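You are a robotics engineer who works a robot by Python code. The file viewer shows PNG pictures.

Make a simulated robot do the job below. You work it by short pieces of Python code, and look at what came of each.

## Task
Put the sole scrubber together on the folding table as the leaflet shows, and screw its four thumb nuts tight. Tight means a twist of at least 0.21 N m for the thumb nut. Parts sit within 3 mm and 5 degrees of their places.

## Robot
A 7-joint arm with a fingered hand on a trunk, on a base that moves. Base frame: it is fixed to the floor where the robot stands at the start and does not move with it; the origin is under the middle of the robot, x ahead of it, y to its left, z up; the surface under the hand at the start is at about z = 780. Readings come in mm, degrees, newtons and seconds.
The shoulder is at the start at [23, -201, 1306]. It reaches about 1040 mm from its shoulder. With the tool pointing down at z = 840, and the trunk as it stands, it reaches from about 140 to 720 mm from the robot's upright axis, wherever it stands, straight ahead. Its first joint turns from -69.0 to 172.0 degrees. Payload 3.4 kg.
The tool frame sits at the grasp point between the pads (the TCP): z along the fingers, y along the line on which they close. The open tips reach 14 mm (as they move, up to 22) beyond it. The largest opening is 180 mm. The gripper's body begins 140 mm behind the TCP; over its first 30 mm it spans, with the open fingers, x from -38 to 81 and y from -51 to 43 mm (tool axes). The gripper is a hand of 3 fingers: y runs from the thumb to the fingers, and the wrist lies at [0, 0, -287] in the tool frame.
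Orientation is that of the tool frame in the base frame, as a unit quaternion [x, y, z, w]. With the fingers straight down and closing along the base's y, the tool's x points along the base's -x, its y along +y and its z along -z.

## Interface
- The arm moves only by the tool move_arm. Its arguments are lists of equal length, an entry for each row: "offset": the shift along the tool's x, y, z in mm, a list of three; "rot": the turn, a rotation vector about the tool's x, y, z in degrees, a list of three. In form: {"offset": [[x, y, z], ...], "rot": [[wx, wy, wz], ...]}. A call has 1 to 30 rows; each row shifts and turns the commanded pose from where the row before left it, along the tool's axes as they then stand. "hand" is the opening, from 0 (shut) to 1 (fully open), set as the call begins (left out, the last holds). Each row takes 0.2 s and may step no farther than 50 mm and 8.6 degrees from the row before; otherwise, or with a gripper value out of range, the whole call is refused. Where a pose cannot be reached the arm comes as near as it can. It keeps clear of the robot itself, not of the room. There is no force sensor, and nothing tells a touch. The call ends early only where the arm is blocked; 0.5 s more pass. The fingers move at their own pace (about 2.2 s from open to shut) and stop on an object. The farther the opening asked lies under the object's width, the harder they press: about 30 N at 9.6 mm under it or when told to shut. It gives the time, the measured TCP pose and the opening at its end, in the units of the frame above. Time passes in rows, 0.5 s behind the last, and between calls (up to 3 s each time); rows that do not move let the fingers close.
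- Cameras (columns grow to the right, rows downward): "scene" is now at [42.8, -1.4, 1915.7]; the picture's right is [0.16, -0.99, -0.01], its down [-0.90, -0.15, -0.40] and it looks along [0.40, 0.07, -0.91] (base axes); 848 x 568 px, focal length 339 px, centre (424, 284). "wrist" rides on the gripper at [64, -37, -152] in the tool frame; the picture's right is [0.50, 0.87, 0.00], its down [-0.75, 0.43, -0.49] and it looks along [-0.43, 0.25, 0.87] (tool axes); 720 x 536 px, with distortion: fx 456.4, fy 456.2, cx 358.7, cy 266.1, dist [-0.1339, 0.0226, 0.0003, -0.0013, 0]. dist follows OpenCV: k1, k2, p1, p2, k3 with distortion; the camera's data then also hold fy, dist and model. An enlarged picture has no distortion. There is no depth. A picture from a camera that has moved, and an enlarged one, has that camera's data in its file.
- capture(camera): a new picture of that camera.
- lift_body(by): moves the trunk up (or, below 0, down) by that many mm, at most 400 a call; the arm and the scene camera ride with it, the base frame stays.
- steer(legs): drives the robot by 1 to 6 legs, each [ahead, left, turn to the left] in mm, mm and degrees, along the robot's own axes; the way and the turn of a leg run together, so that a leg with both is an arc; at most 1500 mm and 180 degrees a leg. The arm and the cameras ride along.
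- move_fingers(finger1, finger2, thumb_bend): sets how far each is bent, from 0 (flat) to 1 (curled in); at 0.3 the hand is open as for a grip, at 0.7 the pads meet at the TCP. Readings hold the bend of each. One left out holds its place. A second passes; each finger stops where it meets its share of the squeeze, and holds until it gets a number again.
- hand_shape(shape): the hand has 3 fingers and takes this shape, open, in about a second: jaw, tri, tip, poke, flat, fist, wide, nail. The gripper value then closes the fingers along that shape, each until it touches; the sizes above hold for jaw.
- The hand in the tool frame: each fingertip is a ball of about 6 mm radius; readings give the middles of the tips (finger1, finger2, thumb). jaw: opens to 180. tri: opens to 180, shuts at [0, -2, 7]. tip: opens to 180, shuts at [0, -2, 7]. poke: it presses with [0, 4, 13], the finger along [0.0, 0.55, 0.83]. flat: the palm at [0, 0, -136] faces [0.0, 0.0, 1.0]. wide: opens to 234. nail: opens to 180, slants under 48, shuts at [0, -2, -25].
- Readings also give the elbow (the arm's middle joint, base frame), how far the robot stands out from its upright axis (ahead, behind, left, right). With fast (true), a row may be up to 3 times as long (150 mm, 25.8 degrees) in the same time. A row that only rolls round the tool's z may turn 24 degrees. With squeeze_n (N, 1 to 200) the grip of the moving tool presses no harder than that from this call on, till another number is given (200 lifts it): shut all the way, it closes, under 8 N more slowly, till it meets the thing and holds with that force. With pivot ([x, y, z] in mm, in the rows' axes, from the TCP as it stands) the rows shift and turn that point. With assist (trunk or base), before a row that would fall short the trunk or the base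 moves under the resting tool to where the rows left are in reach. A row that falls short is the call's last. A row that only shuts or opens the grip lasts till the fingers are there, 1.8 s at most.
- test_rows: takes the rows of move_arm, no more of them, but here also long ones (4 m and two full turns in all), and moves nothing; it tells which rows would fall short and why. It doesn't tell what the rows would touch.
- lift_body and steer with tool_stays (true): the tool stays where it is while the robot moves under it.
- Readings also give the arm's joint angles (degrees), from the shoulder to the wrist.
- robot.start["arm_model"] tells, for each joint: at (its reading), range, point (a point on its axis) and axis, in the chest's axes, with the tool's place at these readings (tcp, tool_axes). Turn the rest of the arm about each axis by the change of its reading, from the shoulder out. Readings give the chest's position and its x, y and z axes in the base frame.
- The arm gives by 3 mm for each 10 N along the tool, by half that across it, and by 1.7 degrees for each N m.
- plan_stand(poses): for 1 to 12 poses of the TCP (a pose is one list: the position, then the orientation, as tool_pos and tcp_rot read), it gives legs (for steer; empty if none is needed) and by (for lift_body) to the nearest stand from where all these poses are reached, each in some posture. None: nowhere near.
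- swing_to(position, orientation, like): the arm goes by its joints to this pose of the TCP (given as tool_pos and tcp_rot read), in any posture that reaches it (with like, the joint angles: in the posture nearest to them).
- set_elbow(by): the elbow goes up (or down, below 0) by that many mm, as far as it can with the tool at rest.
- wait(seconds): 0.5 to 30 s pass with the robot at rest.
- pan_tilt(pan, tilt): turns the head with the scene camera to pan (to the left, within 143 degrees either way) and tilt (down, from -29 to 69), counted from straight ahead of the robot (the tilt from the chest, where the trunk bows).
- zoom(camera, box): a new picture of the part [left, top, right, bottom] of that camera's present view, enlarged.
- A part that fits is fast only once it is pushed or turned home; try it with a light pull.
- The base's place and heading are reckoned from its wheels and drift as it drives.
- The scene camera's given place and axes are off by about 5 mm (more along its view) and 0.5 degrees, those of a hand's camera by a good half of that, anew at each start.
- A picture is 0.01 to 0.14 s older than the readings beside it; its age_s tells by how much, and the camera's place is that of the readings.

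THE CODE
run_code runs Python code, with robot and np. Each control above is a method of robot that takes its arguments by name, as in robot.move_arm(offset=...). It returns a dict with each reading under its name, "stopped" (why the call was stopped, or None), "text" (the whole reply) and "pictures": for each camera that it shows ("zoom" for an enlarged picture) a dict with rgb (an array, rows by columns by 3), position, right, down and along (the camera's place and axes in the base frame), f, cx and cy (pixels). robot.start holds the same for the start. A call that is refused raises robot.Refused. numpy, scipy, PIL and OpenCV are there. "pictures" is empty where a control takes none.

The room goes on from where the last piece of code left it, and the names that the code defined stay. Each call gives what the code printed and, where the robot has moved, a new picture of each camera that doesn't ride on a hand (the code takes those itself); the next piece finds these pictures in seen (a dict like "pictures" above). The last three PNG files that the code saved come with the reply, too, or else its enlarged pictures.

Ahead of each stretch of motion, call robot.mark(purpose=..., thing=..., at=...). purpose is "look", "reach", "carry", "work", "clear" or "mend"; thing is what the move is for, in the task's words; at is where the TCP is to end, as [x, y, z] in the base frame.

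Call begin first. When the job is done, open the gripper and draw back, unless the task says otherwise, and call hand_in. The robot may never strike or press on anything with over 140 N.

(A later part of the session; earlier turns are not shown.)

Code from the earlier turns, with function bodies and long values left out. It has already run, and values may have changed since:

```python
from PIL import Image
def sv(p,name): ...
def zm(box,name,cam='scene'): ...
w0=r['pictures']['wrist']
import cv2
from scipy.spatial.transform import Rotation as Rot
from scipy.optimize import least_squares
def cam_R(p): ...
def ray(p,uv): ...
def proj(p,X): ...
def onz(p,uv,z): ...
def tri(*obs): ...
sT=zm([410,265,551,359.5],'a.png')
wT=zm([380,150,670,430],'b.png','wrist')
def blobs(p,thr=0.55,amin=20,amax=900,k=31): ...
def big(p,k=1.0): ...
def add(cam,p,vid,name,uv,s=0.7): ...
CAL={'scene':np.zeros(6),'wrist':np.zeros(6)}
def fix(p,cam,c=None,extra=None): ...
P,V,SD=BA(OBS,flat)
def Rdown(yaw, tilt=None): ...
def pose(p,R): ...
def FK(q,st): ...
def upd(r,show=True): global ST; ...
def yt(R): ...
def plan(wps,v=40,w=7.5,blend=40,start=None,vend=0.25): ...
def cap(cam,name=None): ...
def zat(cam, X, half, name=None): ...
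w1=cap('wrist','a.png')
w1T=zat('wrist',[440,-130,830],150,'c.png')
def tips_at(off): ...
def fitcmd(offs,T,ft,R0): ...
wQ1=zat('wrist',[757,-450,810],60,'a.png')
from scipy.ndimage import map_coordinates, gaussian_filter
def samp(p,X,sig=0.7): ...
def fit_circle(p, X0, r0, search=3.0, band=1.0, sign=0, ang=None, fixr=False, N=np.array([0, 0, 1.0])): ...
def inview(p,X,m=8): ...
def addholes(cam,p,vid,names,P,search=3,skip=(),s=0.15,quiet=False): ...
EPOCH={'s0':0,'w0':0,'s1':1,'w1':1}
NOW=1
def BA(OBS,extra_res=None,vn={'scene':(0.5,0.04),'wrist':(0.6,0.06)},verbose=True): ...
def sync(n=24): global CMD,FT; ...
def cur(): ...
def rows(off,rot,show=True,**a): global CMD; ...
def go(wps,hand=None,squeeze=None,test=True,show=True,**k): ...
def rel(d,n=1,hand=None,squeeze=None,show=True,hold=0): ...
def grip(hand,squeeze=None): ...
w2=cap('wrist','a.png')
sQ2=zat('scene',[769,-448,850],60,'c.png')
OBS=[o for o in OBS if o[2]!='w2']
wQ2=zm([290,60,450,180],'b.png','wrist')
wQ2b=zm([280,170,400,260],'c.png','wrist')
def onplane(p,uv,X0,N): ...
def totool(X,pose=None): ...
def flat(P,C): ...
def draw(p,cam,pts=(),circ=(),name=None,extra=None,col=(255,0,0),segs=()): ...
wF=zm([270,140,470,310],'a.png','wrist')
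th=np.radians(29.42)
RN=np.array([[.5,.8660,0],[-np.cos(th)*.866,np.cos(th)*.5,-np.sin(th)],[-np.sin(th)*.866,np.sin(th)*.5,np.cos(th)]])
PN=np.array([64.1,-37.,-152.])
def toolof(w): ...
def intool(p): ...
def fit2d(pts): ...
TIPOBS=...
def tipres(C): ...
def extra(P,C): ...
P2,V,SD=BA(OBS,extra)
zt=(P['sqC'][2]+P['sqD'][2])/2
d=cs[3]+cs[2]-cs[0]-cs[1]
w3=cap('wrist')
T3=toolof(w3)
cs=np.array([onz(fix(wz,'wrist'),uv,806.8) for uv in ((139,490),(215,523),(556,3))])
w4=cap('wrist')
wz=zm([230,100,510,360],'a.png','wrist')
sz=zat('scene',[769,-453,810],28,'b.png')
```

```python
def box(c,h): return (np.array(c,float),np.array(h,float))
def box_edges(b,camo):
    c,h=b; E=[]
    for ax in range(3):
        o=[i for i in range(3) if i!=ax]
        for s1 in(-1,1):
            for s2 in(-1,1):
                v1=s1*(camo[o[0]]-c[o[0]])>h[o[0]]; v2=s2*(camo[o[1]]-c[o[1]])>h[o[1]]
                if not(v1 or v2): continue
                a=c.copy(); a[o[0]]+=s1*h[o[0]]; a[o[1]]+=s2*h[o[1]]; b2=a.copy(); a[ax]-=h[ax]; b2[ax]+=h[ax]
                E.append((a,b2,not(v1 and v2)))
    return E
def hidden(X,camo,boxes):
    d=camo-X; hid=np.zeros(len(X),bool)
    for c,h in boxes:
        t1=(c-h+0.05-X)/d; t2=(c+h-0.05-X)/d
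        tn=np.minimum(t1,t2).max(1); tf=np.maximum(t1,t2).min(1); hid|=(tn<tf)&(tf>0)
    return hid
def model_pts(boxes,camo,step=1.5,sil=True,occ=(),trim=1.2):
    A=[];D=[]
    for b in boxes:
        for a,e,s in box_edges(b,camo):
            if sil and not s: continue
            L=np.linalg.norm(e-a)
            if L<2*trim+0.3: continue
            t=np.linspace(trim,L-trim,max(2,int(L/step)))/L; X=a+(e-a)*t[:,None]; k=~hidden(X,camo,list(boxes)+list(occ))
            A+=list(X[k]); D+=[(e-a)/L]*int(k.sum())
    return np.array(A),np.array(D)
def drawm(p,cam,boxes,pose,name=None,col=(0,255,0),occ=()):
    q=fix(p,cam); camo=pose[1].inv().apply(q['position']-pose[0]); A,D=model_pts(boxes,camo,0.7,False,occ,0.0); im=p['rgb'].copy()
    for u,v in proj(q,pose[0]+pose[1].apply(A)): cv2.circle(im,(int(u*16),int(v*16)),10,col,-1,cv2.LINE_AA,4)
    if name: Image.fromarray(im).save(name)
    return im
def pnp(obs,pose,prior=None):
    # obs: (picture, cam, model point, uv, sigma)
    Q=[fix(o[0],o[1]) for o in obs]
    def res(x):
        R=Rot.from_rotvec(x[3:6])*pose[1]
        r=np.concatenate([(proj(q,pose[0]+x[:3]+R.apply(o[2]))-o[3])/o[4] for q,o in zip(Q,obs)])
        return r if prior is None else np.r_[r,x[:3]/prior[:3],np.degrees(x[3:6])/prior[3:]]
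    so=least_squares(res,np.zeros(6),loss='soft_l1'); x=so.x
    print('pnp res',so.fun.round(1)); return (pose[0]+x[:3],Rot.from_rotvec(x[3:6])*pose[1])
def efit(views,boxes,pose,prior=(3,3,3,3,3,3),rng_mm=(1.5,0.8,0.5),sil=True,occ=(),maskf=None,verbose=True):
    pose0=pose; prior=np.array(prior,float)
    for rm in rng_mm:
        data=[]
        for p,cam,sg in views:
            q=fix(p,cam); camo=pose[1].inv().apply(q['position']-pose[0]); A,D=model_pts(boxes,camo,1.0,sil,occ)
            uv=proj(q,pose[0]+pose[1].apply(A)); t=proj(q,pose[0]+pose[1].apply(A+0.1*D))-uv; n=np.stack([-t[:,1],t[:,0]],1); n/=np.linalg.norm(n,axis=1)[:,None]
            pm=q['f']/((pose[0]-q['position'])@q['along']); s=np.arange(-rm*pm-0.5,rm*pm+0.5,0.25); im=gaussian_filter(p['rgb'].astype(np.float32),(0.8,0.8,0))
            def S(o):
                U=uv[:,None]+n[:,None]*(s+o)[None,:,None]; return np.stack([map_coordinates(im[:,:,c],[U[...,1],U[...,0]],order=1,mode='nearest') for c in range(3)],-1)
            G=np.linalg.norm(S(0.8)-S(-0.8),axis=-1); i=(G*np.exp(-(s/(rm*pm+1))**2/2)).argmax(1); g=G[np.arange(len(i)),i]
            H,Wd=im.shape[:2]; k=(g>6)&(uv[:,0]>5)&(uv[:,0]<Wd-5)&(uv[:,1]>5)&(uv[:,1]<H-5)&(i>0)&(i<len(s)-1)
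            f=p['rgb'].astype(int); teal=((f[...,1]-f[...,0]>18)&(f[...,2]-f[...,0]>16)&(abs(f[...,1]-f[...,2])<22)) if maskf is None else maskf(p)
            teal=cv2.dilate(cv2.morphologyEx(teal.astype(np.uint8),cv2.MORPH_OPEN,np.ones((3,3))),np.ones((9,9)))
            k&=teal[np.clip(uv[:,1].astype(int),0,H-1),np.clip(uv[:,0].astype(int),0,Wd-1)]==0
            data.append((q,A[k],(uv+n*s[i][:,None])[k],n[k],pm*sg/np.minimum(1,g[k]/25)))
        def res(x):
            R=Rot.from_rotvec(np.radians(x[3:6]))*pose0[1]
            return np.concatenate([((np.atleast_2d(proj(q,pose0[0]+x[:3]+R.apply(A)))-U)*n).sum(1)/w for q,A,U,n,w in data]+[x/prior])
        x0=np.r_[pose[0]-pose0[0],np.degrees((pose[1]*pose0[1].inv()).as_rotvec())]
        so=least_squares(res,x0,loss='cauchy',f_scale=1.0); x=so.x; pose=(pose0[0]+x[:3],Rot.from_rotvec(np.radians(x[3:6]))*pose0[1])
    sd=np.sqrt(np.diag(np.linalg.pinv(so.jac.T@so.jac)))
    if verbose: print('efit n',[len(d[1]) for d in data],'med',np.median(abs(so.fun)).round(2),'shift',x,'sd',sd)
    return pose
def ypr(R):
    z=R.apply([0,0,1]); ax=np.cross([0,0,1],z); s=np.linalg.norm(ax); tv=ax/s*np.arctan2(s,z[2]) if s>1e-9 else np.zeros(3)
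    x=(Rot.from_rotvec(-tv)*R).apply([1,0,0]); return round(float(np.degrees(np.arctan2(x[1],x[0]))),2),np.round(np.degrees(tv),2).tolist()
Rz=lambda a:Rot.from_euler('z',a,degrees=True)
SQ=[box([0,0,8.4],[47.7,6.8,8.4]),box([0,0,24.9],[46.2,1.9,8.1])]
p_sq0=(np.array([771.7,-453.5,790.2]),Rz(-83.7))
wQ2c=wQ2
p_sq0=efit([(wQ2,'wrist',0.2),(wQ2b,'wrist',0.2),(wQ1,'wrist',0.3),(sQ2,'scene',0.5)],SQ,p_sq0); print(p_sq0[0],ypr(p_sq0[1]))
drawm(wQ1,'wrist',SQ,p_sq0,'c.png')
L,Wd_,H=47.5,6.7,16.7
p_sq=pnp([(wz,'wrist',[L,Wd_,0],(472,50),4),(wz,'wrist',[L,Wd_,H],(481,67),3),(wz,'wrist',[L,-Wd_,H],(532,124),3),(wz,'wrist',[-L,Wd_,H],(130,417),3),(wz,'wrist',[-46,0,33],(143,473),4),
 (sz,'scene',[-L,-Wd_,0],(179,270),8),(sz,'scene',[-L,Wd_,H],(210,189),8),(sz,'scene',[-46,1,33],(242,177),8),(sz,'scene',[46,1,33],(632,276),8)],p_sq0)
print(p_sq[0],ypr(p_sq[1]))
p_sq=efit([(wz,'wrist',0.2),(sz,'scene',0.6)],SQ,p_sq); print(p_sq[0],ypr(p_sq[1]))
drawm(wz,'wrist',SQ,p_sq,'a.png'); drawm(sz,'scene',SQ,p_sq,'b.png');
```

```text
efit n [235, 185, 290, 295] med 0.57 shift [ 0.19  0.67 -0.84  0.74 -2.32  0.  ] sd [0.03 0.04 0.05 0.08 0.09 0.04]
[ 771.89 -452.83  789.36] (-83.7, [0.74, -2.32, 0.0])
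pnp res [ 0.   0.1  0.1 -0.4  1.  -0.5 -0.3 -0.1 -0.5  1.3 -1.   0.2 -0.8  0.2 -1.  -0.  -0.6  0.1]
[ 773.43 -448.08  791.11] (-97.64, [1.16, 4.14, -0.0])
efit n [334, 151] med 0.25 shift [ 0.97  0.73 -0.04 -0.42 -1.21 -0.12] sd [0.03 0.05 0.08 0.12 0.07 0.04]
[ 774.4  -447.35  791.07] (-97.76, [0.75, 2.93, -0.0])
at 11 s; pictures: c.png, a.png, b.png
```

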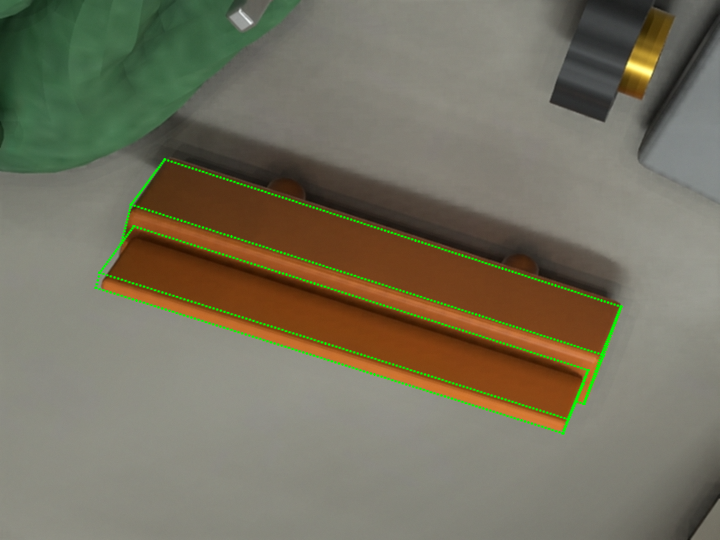

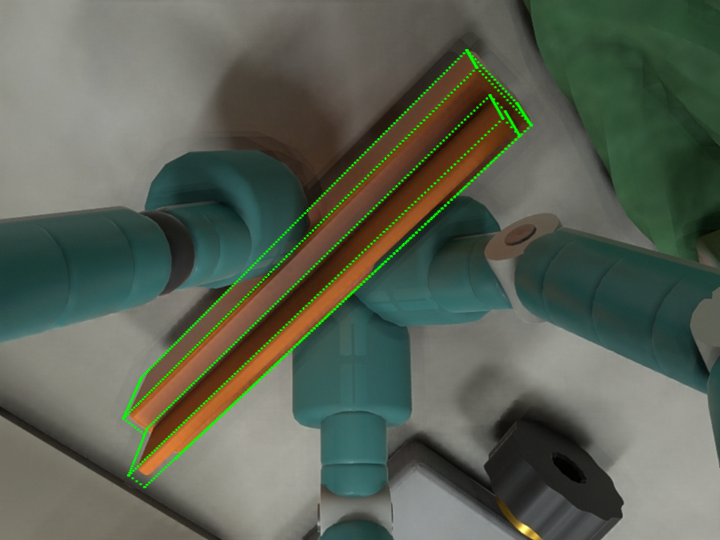

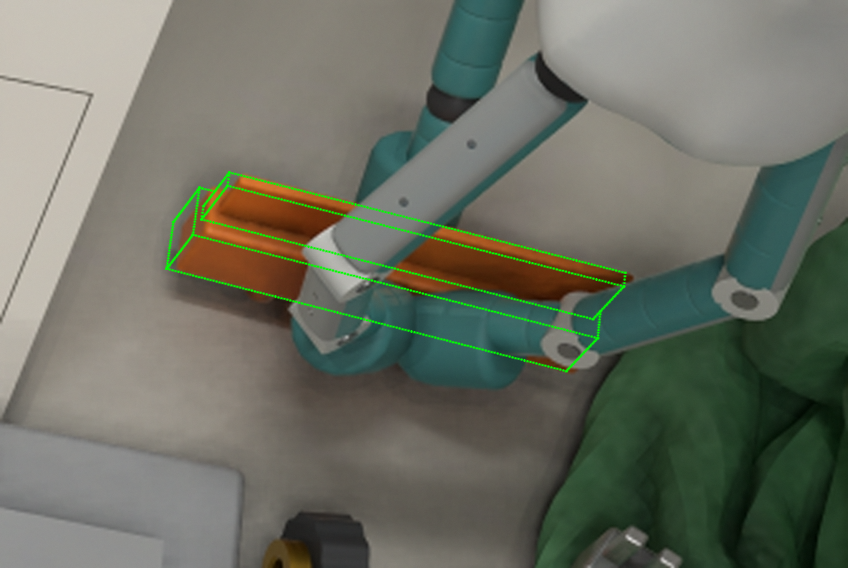

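```python
def sil_desc(boxes,rho,camo,step,occ=(),trim=1.0,use=None):
    # descriptors (box index, unit coords in [-1,1]^3, axis) of outline points of rounded boxes
    out=[]
    for bi,(c,h) in enumerate(boxes):
        if use is not None and bi not in use: continue
        hi=h-rho
        for a,e,s in box_edges((c,hi),camo):
            if not s: continue
            L=np.linalg.norm(e-a)
            if L<2*trim+0.2: continue
            t=np.linspace(trim,L-trim,max(2,int(L/step)))/L; X=a+(e-a)*t[:,None]; ax=int(np.argmax(abs(e-a)))
            n=np.cross(np.eye(3)[ax],X-camo); n/=np.linalg.norm(n,axis=1)[:,None]; sg=np.sign(((X-c)/hi*(1-np.eye(3)[ax])*n).sum(1)); n*=sg[:,None]
            k=~hidden(X+rho*n,camo,[b for j,b in enumerate(boxes) if j!=bi]+list(occ))
            for x,m in zip(X[k],n[k]): out.append((bi,(x-c)/hi,ax,m))
    return (np.array([o[0] for o in out]),np.array([o[1] for o in out]),np.array([o[2] for o in out]),np.array([o[3] for o in out]))
def sil_pts(boxes,rho,d):
    C=np.array([b[0] for b in boxes]); H=np.array([b[1] for b in boxes])-rho
    return C[d[0]]+H[d[0]]*d[1]+rho*d[3]
def tealmask(p):
    f=cv2.GaussianBlur(p['rgb'],(0,0),1.5).astype(float)+1
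    return (f[...,1]/f[...,0]>1.25)&(f[...,2]/f[...,0]>1.2)&(abs(f[...,1]/f[...,2]-1.03)<0.15)
def efit(views,mf,pose,dims=(),dprior=(),prior=(3,3,3,3,3,3),rng_mm=(2.0,1.0,0.5),rho=1.0,occ=(),vs=0.0,use=None,verbose=True,pose0=None,gmin=6):
    # views: (picture, cam or None, sigma mm, view id); mf(dims)->boxes ; vs: sd of each view's own shift
    pose0=pose0 or pose; prior=np.array(prior,float); d0=np.array(dims,float); nd=len(d0); vids=sorted({v[3] for v in views})
    x=np.r_[pose[0]-pose0[0],np.degrees((pose[1]*pose0[1].inv()).as_rotvec()),d0,np.zeros(3*len(vids))]
    def un(x,vi): return pose0[0]+x[:3]+x[6+nd+3*vi:9+nd+3*vi],Rot.from_rotvec(np.radians(x[3:6]))*pose0[1]
    for rm in rng_mm:
        data=[]; boxes=mf(x[6:6+nd])
        for p,cam,sg,vid in views:
            vi=vids.index(vid); po=un(x,vi); q=fix(p,cam) if cam else p; camo=po[1].inv().apply(q['position']-po[0]); d=sil_desc(boxes,rho,camo,1.0,occ,use=use); A=sil_pts(boxes,rho,d)
            uv=proj(q,po[0]+po[1].apply(A)); t=proj(q,po[0]+po[1].apply(A+0.1*np.eye(3)[d[2]]))-uv; n=np.stack([-t[:,1],t[:,0]],1); n/=np.linalg.norm(n,axis=1)[:,None]
            pm=q['f']/((po[0]-q['position'])@q['along']); s=np.arange(-rm*pm-0.5,rm*pm+0.5,0.25); im=gaussian_filter(p['rgb'].astype(np.float32),(0.8,0.8,0))
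            def S(o):
                U=uv[:,None]+n[:,None]*(s+o)[None,:,None]; return np.stack([map_coordinates(im[:,:,c],[U[...,1],U[...,0]],order=1,mode='nearest') for c in range(3)],-1)
            dG=S(0.8)-S(-0.8); G=np.linalg.norm(dG,axis=-1)+1.5*np.linalg.norm(dG-dG.mean(-1,keepdims=True),axis=-1)
            i=(G*np.exp(-(s/(rm*pm+1))**2/2)).argmax(1); g=G[np.arange(len(i)),i]
            H,Wd=im.shape[:2]; k=(g>gmin)&(uv[:,0]>5)&(uv[:,0]<Wd-5)&(uv[:,1]>5)&(uv[:,1]<H-5)&(i>0)&(i<len(s)-1)
            teal=cv2.dilate(cv2.morphologyEx(tealmask(p).astype(np.uint8),cv2.MORPH_OPEN,np.ones((3,3))),np.ones((9,9)))
            k&=teal[np.clip(uv[:,1].astype(int),0,H-1),np.clip(uv[:,0].astype(int),0,Wd-1)]==0
            if k.sum()>2: data.append((q,tuple(a[k] for a in d),(uv+n*s[i][:,None])[k],n[k],pm*sg/np.minimum(1,g[k]/30),vi))
        def res(x):
            bx=mf(x[6:6+nd]); r=[]
            for q,d,U,n,w,vi in data:
                po=un(x,vi); r.append(((np.atleast_2d(proj(q,po[0]+po[1].apply(sil_pts(bx,rho,d))))-U)*n).sum(1)/w)
            r=np.concatenate(r); r=np.sign(r)*np.sqrt(np.log1p(r*r))*0.4
            return np.concatenate([r,x[:6]/prior,(x[6:6+nd]-d0)/np.array(dprior,float),x[6+nd:]/max(vs,1e-3)])
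        so=least_squares(res,x,x_scale='jac',max_nfev=40); x=so.x
    sd=np.sqrt(np.diag(np.linalg.pinv(so.jac.T@so.jac))); pose=(pose0[0]+x[:3],Rot.from_rotvec(np.radians(x[3:6]))*pose0[1])
    if verbose: print('efit n',[len(d[2]) for d in data],'med',(np.median(abs(so.fun))/0.4).round(2),'pos',pose[0],ypr(pose[1]),'sd',sd[:6],'dims',x[6:6+nd],sd[6:6+nd],'views',x[6+nd:] if vs else '')
    return (pose,x[6:6+nd]) if nd else pose
def drawm(p,cam,boxes,pose,name=None,col=(0,255,0),occ=(),rho=1.0):
    q=fix(p,cam) if cam else p; camo=pose[1].inv().apply(q['position']-pose[0]); A=sil_pts(boxes,rho,sil_desc(boxes,rho,camo,1.0,occ,0.0)); im=p['rgb'].copy()
    for u,v in proj(q,pose[0]+pose[1].apply(A)): cv2.circle(im,(int(u*16),int(v*16)),12,col,-1,cv2.LINE_AA,4)
    if name: Image.fromarray(im).save(name)
    return im
mSQ=lambda d:[box([0,0,d[2]/2],[d[0],d[1],d[2]/2]),box([0,0,(d[2]+d[5])/2-1],[d[3],d[4],(d[5]-d[2])/2+1])]
p_sq0,dSQ=efit([(wQ2,'wrist',0.2,'w2'),(wQ2b,'wrist',0.2,'w2'),(wQ1,'wrist',0.25,'w1'),(sQ2,'scene',0.4,'s2')],mSQ,(np.array([771.7,-453.5,789.8]),Rz(-83.7)),[48,7,18,45,2,33.5],[1,1,2,2,1,2],prior=(3,3,3,.05,.05,3),vs=0.8)
SQ=mSQ(dSQ)
p_sq=pnp([(wz,'wrist',[47.6,6.7,0.4],(472,50),4),(wz,'wrist',[47.6,6.7,dSQ[2]-.4],(481,67),3),(wz,'wrist',[47.6,-6.7,dSQ[2]-.4],(532,124),3),(wz,'wrist',[-47.6,6.7,dSQ[2]-.4],(130,417),3),(wz,'wrist',[-dSQ[3],0,dSQ[5]],(143,473),4)],p_sq,prior=np.array([5,5,2,5,5,5.]))
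p_sq=efit([(wz,'wrist',0.15,'w'),(sz,'scene',0.4,'s')],lambda d:SQ,p_sq,vs=0.8,rng_mm=(2.5,1.5,0.8,0.5))
drawm(wQ1,'wrist',SQ,p_sq0,'c.png');drawm(wz,'wrist',SQ,p_sq,'a.png'); drawm(sz,'scene',SQ,p_sq,'b.png');
```

```text
efit n [205, 159, 268, 227] med 0.09 pos [ 771.53 -453.26  787.78] (-83.97, [0.02, -0.01, 0.0]) sd [0.57 0.47 0.86 0.05 0.05 0.05] dims [47.64  6.89 19.6  45.82  1.51 34.6 ] [0.11 0.06 0.49 0.12 0.09 0.2 ] views [-0.06 -0.39  0.16 -0.1   0.46 -0.02  0.14 -0.05 -0.28]
pnp res [-0.1 -0.2 -0.4  0.   0.7  0.  -0.1 -0.1 -0.2  0.5 -0.3 -0.1 -1.2 -0.1  0.4  0.1]
efit n [283, 154] med 0.17 pos [ 774.12 -448.59  788.46] (-97.86, [1.16, 3.77, -0.0]) sd [0.61 0.59 0.74 0.18 0.12 0.07] dims [] [] views [ 0.56 -1.06  0.68 -0.48  1.01 -0.69]
at 11 s; pictures: c.png, a.png, b.png
```

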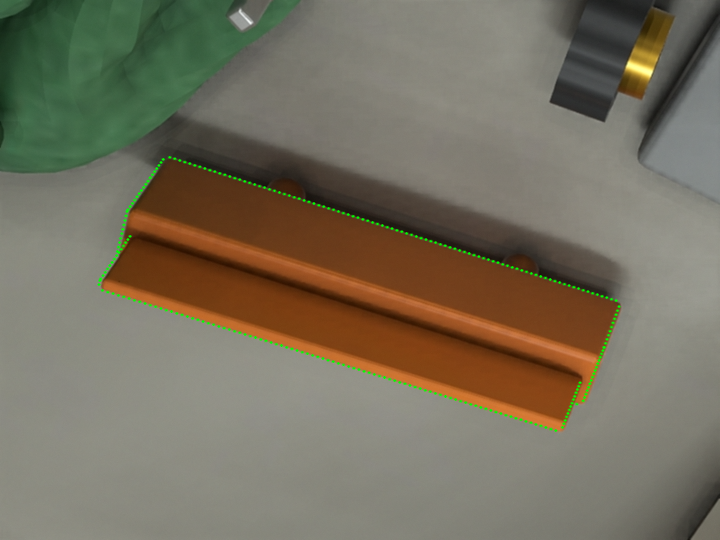

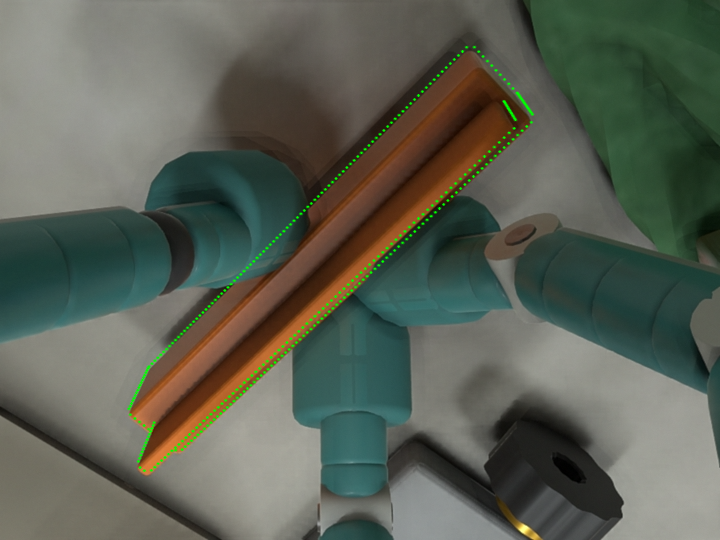

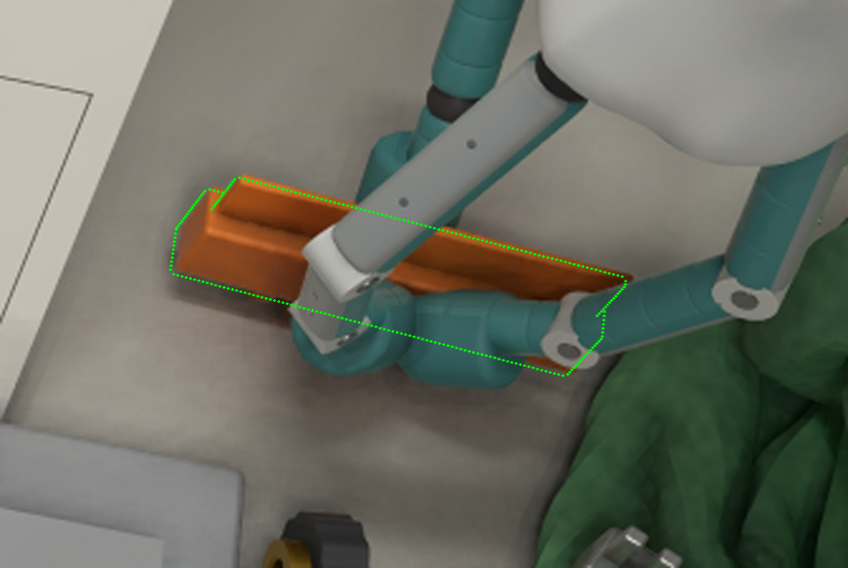

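```python
SQ=mSQ([47.6,6.9,18,45.5,1.6,33])
p_sq=efit([(wz,'wrist',0.15,'w')],lambda d:SQ,(p_sq[0]+[0.5,-1,2],p_sq[1]),prior=(3,3,1,3,3,3),rng_mm=(1.5,0.8,0.5))
def rel_pose(T,Pp): return (T[1].inv().apply(Pp[0]-T[0]),T[1].inv()*Pp[1])
def comp(T,G): return (T[0]+T[1].apply(G[0]),T[1]*G[1])
def tool_for(Pp,G):
    R=Pp[1]*G[1].inv(); return (np.array(Pp[0],float)-R.apply(G[0]),R)
G=rel_pose(toolof(w4),p_sq); print('in tool',G[0])
d=P['sqR']+P['coR']-P['sqL']-P['coL']; d2=P['sqL']+P['sqR']-P['coL']-P['coR']; TY=np.degrees(np.arctan2(d2[1],d2[0])); print('tray yaw',TY,np.degrees(np.arctan2(d[1],d[0]))+90)
print('green roller behind tray',tri((fix(sT,'scene'),(490,2)),(fix(w1T,'wrist'),(144,520)),(fix(wT,'wrist'),(172,480))))
seat=(P['sqL']+P['sqR'])/2
T=tool_for((seat+[0,0,32],Rz(TY-90)),G); print(T[0],yt(T[1]))
robot.mark(purpose='carry',thing='orange squeegee',at=(T[0]-[0,0,29]).tolist())
p,R=cur()
go([(p+[0,0,75],R),(T[0]+[0,0,35],T[1]),T],v=38,blend=28)
w5=cap('wrist','c.png'); wz5=zm([230,100,510,360],'a.png','wrist'); sz5=zat('scene',seat+[0,0,20],30,'b.png')
```

```text
efit n [261] med 0.24 pos [ 774.23 -450.36  791.68] (-97.94, [1.32, 3.85, -0.0]) sd [0.11 0.24 0.5  0.45 0.18 0.15] dims [] [] views 
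in tool [-1.39 -6.48 16.63]
tray yaw -3.854320007507498 -3.877888209240382
green roller behind tray (array([ 616.78, -138.18,  817.34]), [2.78, 2.16, 0.79])
[ 550.53 -126.93  854.08] (100.42, [-0.9, -3.98, -0.0])
t 14.2 stop None pos [548.5, -126.9, 855.5] yaw/tilt (100.23, [-0.55, -3.87, -0.0]) gap 19.0 bend [0.71, 0.69, 0.64] 
  tips [[-0.8, 5.1, 6.2], [-9.7, 4.2, 3.0], [0.3, -16.8, 4.4]] 
  q [48.4, 42.3, -60.6, 110.2, -122.7, 96.7, 47.0] elb [370.7, -439.2, 1114.9] base [109.6, -2.3, -0.2] chest [118.8, -4.9, 1305.5]
  cmd [ 550.53 -126.93  854.08] (100.42, [-0.9, -3.98, -0.0]) meas-cmd [-2.03  0.03  1.42] [ 0.36  0.11 -0.18]
at 14 s; pictures: scene, c.png, a.png, b.png
```

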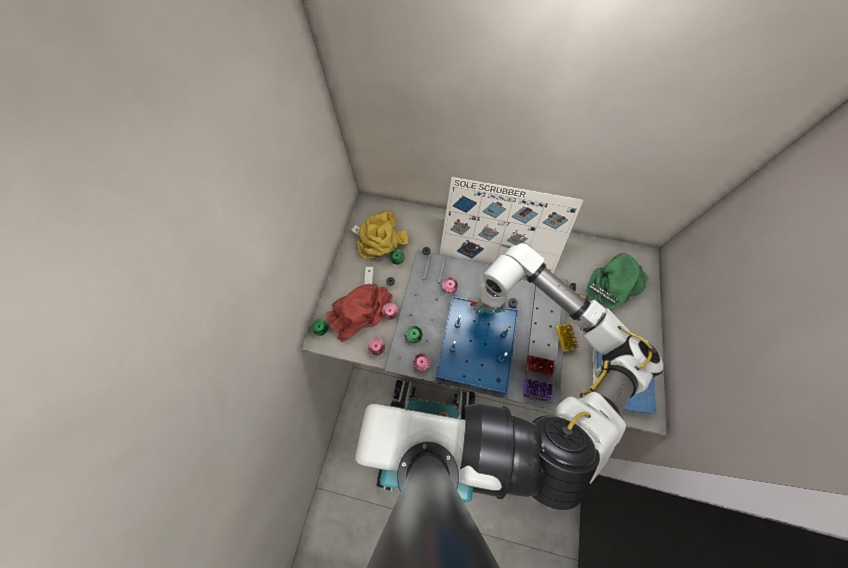

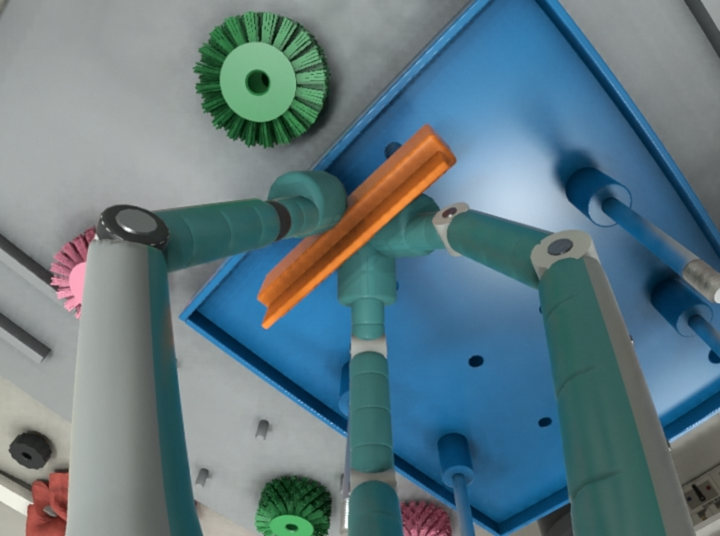

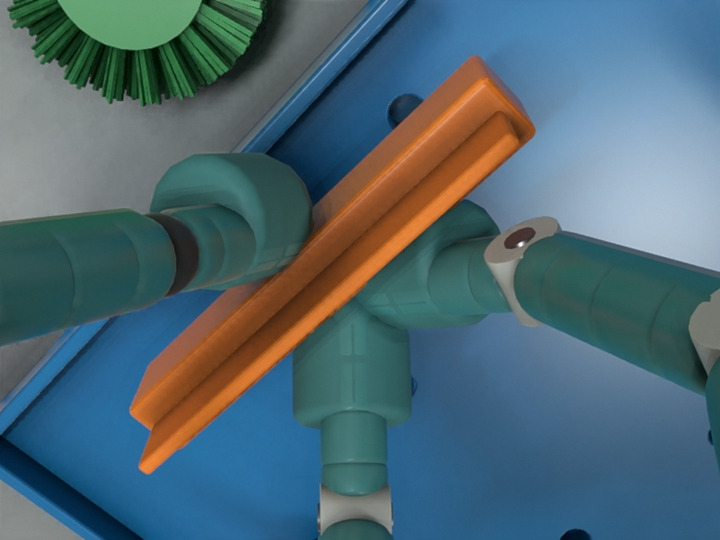

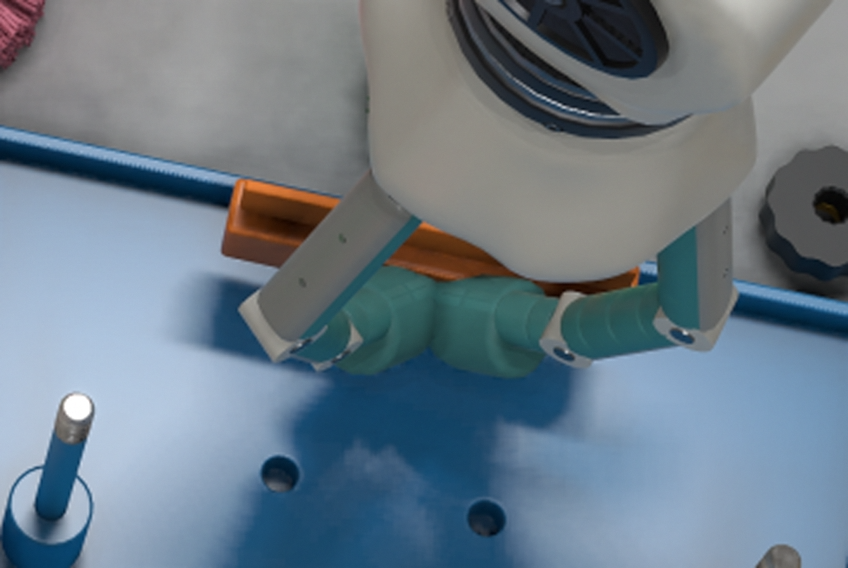

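```python
def holeview(vid,names,half=60,search=3.5,cam='wrist',P=P,show=True):
    base=cap(cam); q=fix(base,cam); EPOCH[vid]=NOW; got=[]
    for k in names:
        if not inview(q,P[k],14): continue
        z=zat(cam,P[k],half); qz=fix(z,cam)
        if not inview(qz,P[k],25): continue
        u,v=proj(qz,P[k]).astype(int)
        if tealmask(z)[v,u]: continue
        r0=8.3 if k=='plug' else (3.0 if k.startswith('st') else 4.7 if k[0]=='h' else 4.25)
        c,r,e,fr=fit_circle(qz,P[k],r0,search,sign=-1 if k.startswith('st') else 1)
        ok=fr>0.6 and abs(r-r0)<0.35
        if show: print(vid,k,(c-P[k])[:2],round(r,2),round(e,2),round(fr,2),ok)
        if ok:
            mmpx=np.linalg.norm(c-qz['position'])/qz['f']; add(cam,z,vid,k,proj(qz,c),max(0.12/mmpx,0.3)); got.append(k)
    return got
holeview('w5',['sqR','yeL','yeR','reL','coL','stFR'])
holeview('s5',['puL','puR','yeL','yeR','reL','reR','coL','coR','plug','stFL','stFR','stNL','stNR'],cam='scene')
zh=zat('wrist',P['sqR'],60); draw(zh,'wrist',segs=[[P['sqR']+4.25*np.array([np.cos(a),np.sin(a),0]) for a in np.linspace(0,6.283,40)]],name='b.png')
p_s=efit([(wz5,'wrist',0.15,'w')],lambda d:SQ,comp(toolof(w5),G),prior=(3,3,1.5,3,3,3),rng_mm=(1.5,0.8,0.5))
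drawm(wz5,'wrist',SQ,p_s,'a.png'); print(rel_pose(toolof(w5),p_s)[0])
p_s2=efit([(wz5,'wrist',0.15,'w'),(sz5,'scene',0.3,'s')],lambda d:SQ,p_s,vs=0.7,rng_mm=(2,1.2,0.6))
drawm(sz5,'scene',SQ,p_s2,'c.png');
```

```text
w5 sqR [-1.96  0.66] 4.64 0.05 0.9 False
w5 yeL [-1.9   0.55] 4.43 0.05 1.0 True
w5 reL [-1.68  0.32] 4.39 0.04 1.0 True
s5 puL [-0.17 -0.31] 4.52 0.04 1.0 True
s5 puR [-0.1  -0.49] 4.45 0.03 1.0 True
s5 yeL [-0.21 -0.42] 4.46 0.04 1.0 True
s5 yeR [-0.21 -0.46] 4.39 0.03 1.0 True
s5 reL [-0.22 -0.32] 4.46 0.03 1.0 True
s5 reR [-0.26 -0.4 ] 4.4 0.03 1.0 True
s5 coL [-0.25 -0.41] 4.37 0.04 1.0 True
s5 coR [-0.26 -0.42] 4.36 0.04 1.0 True
s5 plug [-0.22 -0.44] 8.38 0.04 1.0 True
s5 stFL [-0.21 -0.31] 2.97 0.04 1.0 True
s5 stFR [-4.11  2.52] 2.32 0.06 0.92 False
s5 stNL [-0.26 -0.32] 3.02 0.03 1.0 True
s5 stNR [-0.16 -0.4 ] 3.06 0.03 1.0 True
efit n [166] med 0.24 pos [ 555.98 -124.2   840.49] (-95.03, [-0.99, -1.91, 0.0]) sd [0.11 0.35 0.74 0.67 0.24 0.18] dims [] [] views 
[-1.13 -6.65 15.13]
efit n [209, 97] med 0.44 pos [ 555.81 -123.3   840.07] (-94.95, [-1.5, -1.96, 0.0]) sd [0.52 0.52 0.85 0.44 0.21 0.11] dims [] [] views [-0.12  0.94  0.03  0.11 -0.89 -0.05]
at 14 s; pictures: b.png, a.png, c.png
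```

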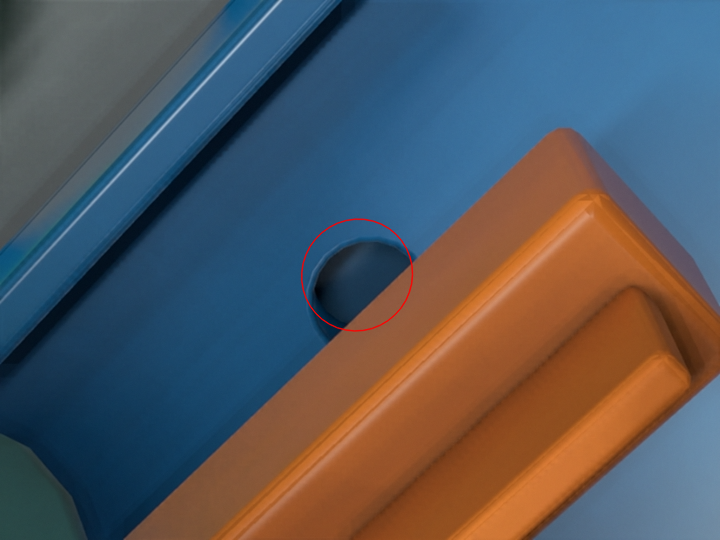

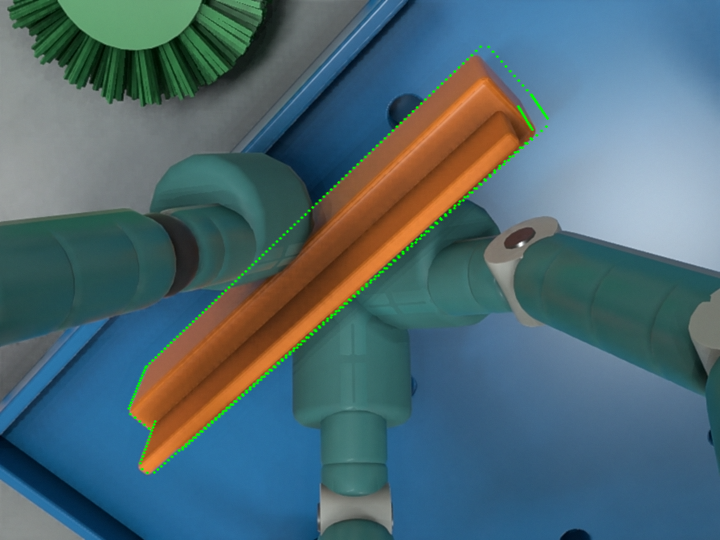

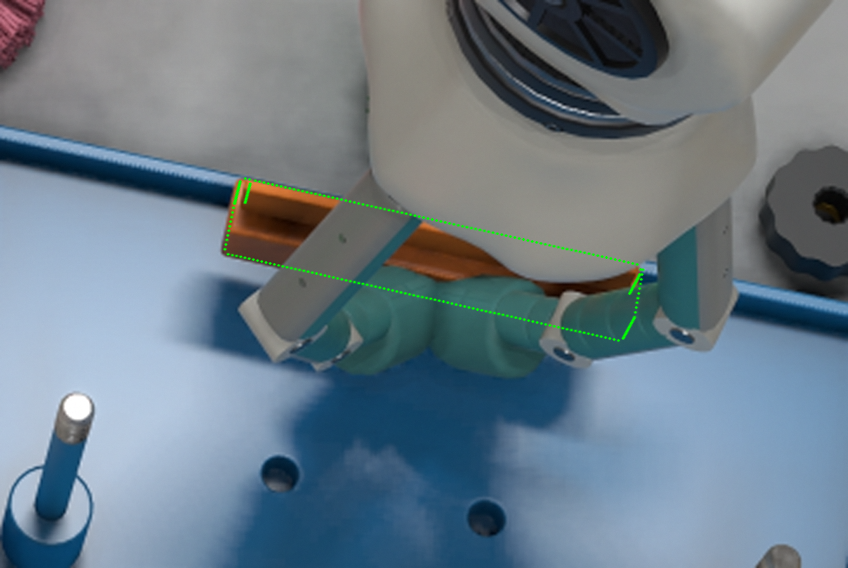

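```python
qz=fix(zh,'wrist'); c,r,e,fr=fit_circle(qz,P['sqR']+[-1.9,0.6,0],4.6,1.0,ang=(-75,75),fixr=True); print(c-P['sqR'],e,fr)
add('wrist',zh,'w5','sqR',proj(qz,c),2.0)
zs=zm([640,220,720,320],'c.png','wrist')
P2,V,SD=BA(OBS,extra); P.update(P2); print({k:V[k] for k in V})
for k in ('sqL','sqR','coL','h1','stFL'): print(k,P[k],SD[k])
def vfix(p,cam,vid): return fix(p,cam,extra=V[vid])
q5=vfix(wz5,'wrist','w5'); qs5=vfix(sz5,'scene','s5')
_fix=fix
def fix(p,cam,c=None,extra=None): return p if cam is None else _fix(p,cam,c,extra)
p_s=pnp([(q5,None,[47.2,6.5,0.4],(476,54),3),(q5,None,[47.2,6.5,17.6],(488,80),4),(q5,None,[47.2,-6.5,17.6],(537,134),3),(q5,None,[-47.2,6.5,17.6],(130,412),3),(q5,None,[-45.2,0,32.7],(144,474),3),(q5,None,[45,0,32.7],(518,143),4),
  (qs5,None,[-47.2,-6.5,.4],(222,253),6),(qs5,None,[-47.2,6.5,17.6],(236,181),6),(qs5,None,[47.2,6.5,17.6],(640,269),6)],p_s)
print(p_s[0],ypr(p_s[1]))
p_s=efit([(q5,None,0.15,'w'),(qs5,None,0.3,'s')],lambda d:SQ,p_s,vs=0.2,rng_mm=(1.5,0.8,0.5))
drawm(q5,None,SQ,p_s,'a.png');drawm(qs5,None,SQ,p_s,'b.png');
```

```text
[-2.1   0.77  0.  ] 0.03791036376975762 1.0
cost 17.6 n 298
CAL {'scene': array([-0.93,  4.3 , -8.16,  0.49,  0.45, -0.3 ]), 'wrist': array([-5.03,  0.55, -2.95,  0.13, -0.24, -0.4 ])} 
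 sd [2.27 1.83 2.82 0.09 0.11 0.13 0.54 0.54 1.61 0.08 0.09 0.12] epochs [-1.52 -0.28 -0.05]
{'s0': array([ 0.07, -0.05, -0.1 ,  0.02, -0.01,  0.02]), 's1': array([-0.08,  0.1 , -0.09, -0.01,  0.  , -0.01]), 's5': array([ 0.  , -0.  ,  0.17, -0.  ,  0.01, -0.  ]), 'w0': array([ 0.1 , -0.12,  0.29,  0.  , -0.  , -0.04]), 'w1': array([-0.19, -0.2 , -0.44, -0.01,  0.01,  0.03]), 'w2': array([-0.19,  0.34,  0.11,  0.01, -0.03,  0.03]), 'w5': array([-0.19, -0.33, -0.12, -0.01,  0.02, -0.03])}
sqL [558.17 -99.4  806.39] [0.65 0.64 1.59]
sqR [ 554.9  -149.29  806.46] [0.57 0.59 1.58]
coL [322.42 -84.18 806.46] [0.78 0.8  1.57]
h1 [ 471.94 -299.47  802.7 ] [0.5  0.55 1.53]
stFL [485.6  -41.64 908.43] [0.76 0.72 1.61]
pnp res [-0.1  0.8 -0.1 -0.2  0.2  0.1  0.1  0.4  0.9 -0.7 -0.4  0.1  0.4 -0.6  0.8 -0.7 -0.3 -0.7]
[ 556.15 -122.33  838.44] (-94.87, [-1.55, -2.82, 0.0])
efit n [192, 103] med 0.29 pos [ 556.43 -121.85  837.79] (-94.73, [-1.81, -2.8, 0.0]) sd [0.17 0.19 0.41 0.34 0.17 0.1 ] dims [] [] views [-0.06  0.02 -0.02  0.06 -0.02  0.02]
at 14 s; pictures: c.png, a.png, b.png
```

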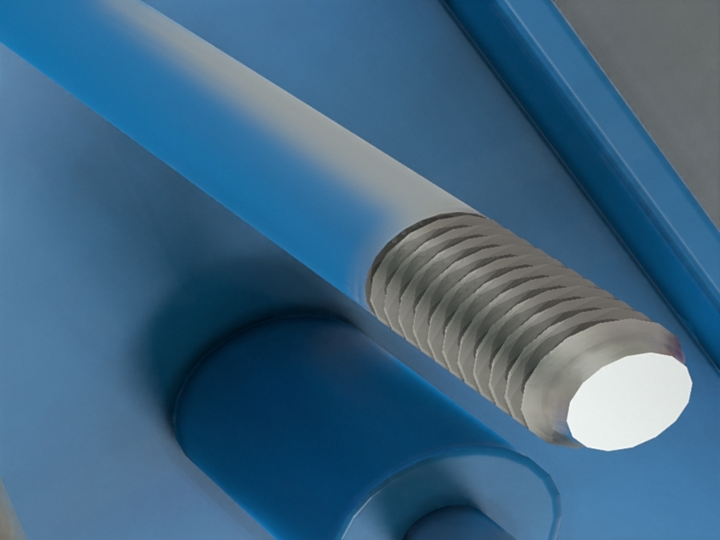

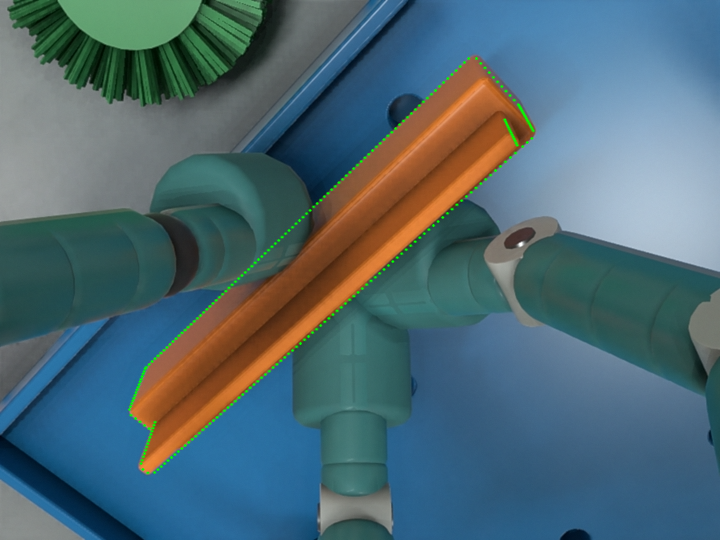

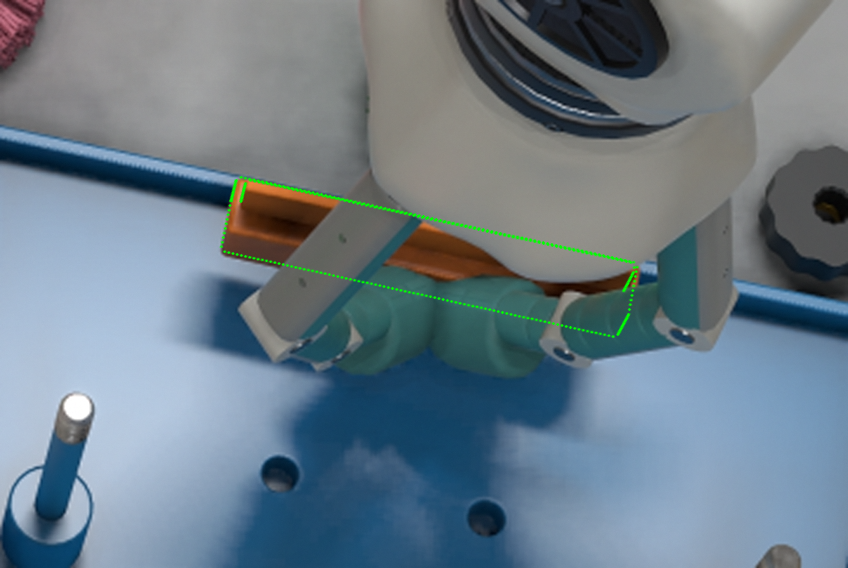

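```python
def moved(part_now,part_goal,base=None):
    base=base or CMD; D=part_goal[1]*part_now[1].inv()
    return (np.array(part_goal[0],float)+D.apply(base[0]-part_now[0]),D*base[1])
d2=P['sqL']+P['sqR']-P['coL']-P['coR']; TY=np.degrees(np.arctan2(d2[1],d2[0])); seat=(P['sqL']+P['sqR'])/2; print(TY,seat)
p_s=(p_s[0]+[-0.1,-0.2,0.2],p_s[1])
goal=(seat+[0,0,12.5],Rz(TY-90))
go([moved(p_s,goal)],v=12,w=3)
w6=cap('wrist'); wz6=zm([230,100,510,360],'a.png','wrist'); sz6=zat('scene',seat+[0,0,20],30,'b.png')
holeview('w6',['puL','puR','yeL','yeR','reL','reR','coL','stFR','stNL'])
holeview('s6',['puL','puR','yeL','yeR','reL','reR','stFL','stNL','stNR'],cam='scene',show=False)
def viewfix(vid,vn=(0.7,0.07)):
    ob=[o for o in OBS if o[2]==vid and o[3] in P]
    def res(x): return np.concatenate([(proj(fix(o[1],o[0],extra=x),P[o[3]])-o[4])/o[5] for o in ob]+[x[:3]/vn[0],x[3:]/vn[1]])
    V[vid]=least_squares(res,np.zeros(6),loss='soft_l1').x; print(vid,len(ob),V[vid])
viewfix('w6'); viewfix('s6')
q6=vfix(wz6,'wrist','w6'); qs6=vfix(sz6,'scene','s6')
p_s=efit([(q6,None,0.15,'w'),(qs6,None,0.3,'s')],lambda d:SQ,goal,vs=0.2,rng_mm=(2.5,1.5,0.8,0.5)); print(p_s[0]-seat)
drawm(q6,None,SQ,p_s,'a.png');drawm(qs6,None,SQ,p_s,'b.png');
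```

```text
-3.688076070321904 [ 556.54 -124.35  806.43]
t 16.2 stop None pos [552.3, -130.6, 835.4] yaw/tilt (101.2, [0.93, -1.21, 0.0]) gap 19.0 bend [0.71, 0.69, 0.64] 
  tips [[-0.8, 5.1, 6.2], [-9.7, 4.2, 3.0], [0.3, -16.8, 4.4]] 
  q [47.0, 42.5, -60.7, 106.2, -121.0, 93.9, 42.7] elb [364.8, -438.7, 1105.0] base [109.6, -2.3, -0.2] chest [118.8, -5.0, 1305.5]
  cmd [ 551.62 -129.83  835.12] (101.41, [0.93, -1.17, 0.0]) meas-cmd [ 0.68 -0.77  0.28] [ 0.   -0.04 -0.22]
w6 puL [-1.36  0.43] 4.32 0.07 0.96 True
w6 yeL [-1.18  0.38] 4.45 0.05 1.0 True
w6 reL [-1.32  0.36] 4.4 0.06 1.0 True
w6 3 [-0.63 -0.95 -0.49 -0.01  0.01 -0.01]
s6 9 [ 0.05 -0.05  0.25 -0.    0.01 -0.02]
efit n [189, 106] med 0.27 pos [ 557.96 -124.65  817.2 ] (-93.74, [-0.12, -0.12, 0.0]) sd [0.17 0.17 0.32 0.25 0.15 0.08] dims [] [] views [-0.    0.01  0.    0.01 -0.01 -0.01]
[ 1.43 -0.31 10.77]
at 16 s; pictures: scene, a.png, b.png
```

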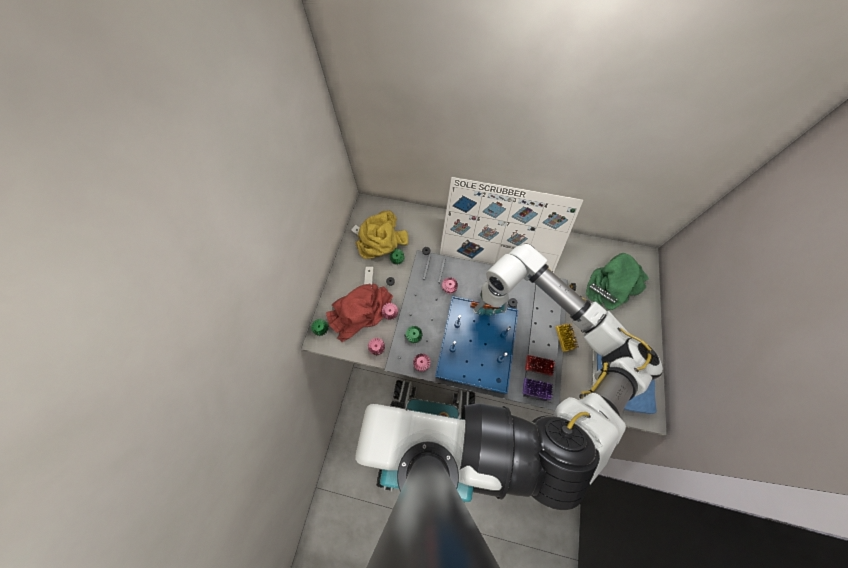

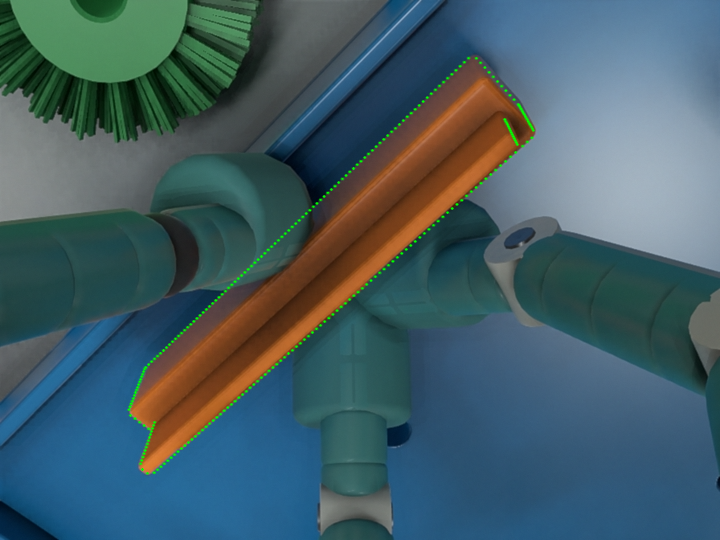

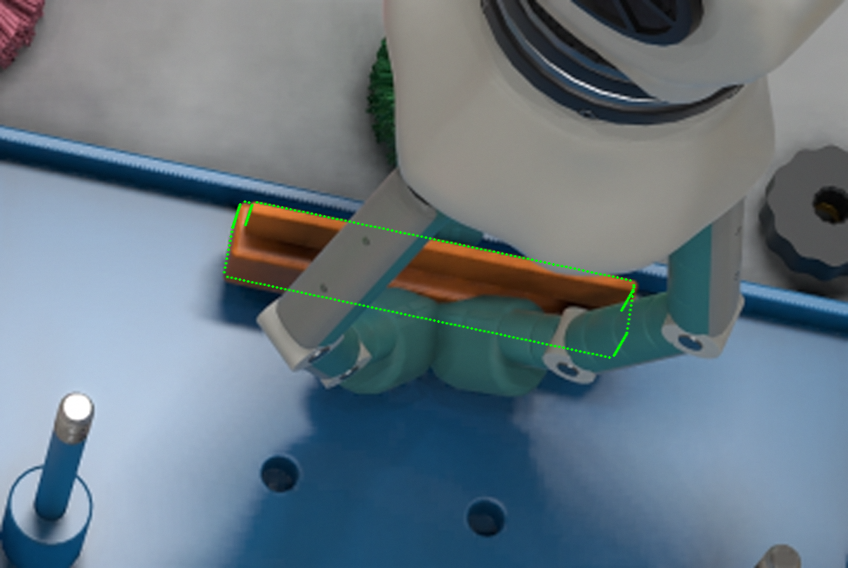

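```python
def steps(ds,**a):
    p,R=cur(); return rows([R.inv().apply(np.array(d,float)) for d in ds],[[0,0,0]]*len(ds),**a)
steps([[-1.4,0.3,-0.3],[0,0,-1.2],[0,0,-2],[0,0,-2.5],[0,0,-2]])
w7=cap('wrist'); wz7=zm([230,100,510,360],'a.png','wrist'); sz7=zat('scene',seat+[0,0,20],30,'b.png')
holeview('w7',['puL','yeL','yeR','reL','reR','coL'],show=False)
holeview('s7',['puL','puR','yeL','yeR','reL','reR','stFL','stNL','stNR'],cam='scene',show=False)
viewfix('w7'); viewfix('s7')
q7=vfix(wz7,'wrist','w7'); qs7=vfix(sz7,'scene','s7')
p_s=efit([(q7,None,0.15,'w'),(qs7,None,0.3,'s')],lambda d:SQ,(seat+[0,0,4],Rz(TY-90)),vs=0.2,prior=(3,3,5,3,3,3),rng_mm=(2.5,1.5,0.8,0.5)); print(p_s[0]-seat)
drawm(q7,None,SQ,p_s,'a.png');drawm(qs7,None,SQ,p_s,'b.png');
```

```text
t 17.6 stop None pos [550.3, -128.5, 829.2] yaw/tilt (101.2, [0.93, -1.21, 0.0]) gap 19.0 bend [0.71, 0.69, 0.64] 
  tips [[-0.8, 5.1, 6.2], [-9.7, 4.2, 3.0], [0.3, -16.8, 4.4]] 
  q [46.5, 42.3, -61.0, 106.0, -121.7, 93.3, 42.8] elb [362.9, -440.6, 1107.2] base [109.6, -2.3, -0.2] chest [118.9, -5.1, 1305.5]
  cmd [ 550.22 -129.53  827.12] (101.41, [0.93, -1.17, 0.0]) meas-cmd [0.08 1.03 2.08] [ 0.   -0.04 -0.22]
w7 3 [ 0.75 -0.88 -0.3  -0.03 -0.03  0.04]
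s7 9 [ 0.04 -0.15  0.23  0.    0.01 -0.02]
efit n [192, 98] med 0.28 pos [ 556.74 -124.15  810.12] (-93.7, [-1.15, -0.49, 0.0]) sd [0.17 0.17 0.34 0.24 0.15 0.08] dims [] [] views [-0.02  0.18 -0.02  0.02 -0.18  0.02]
[0.21 0.19 3.7 ]
at 18 s; pictures: scene, a.png, b.png
```

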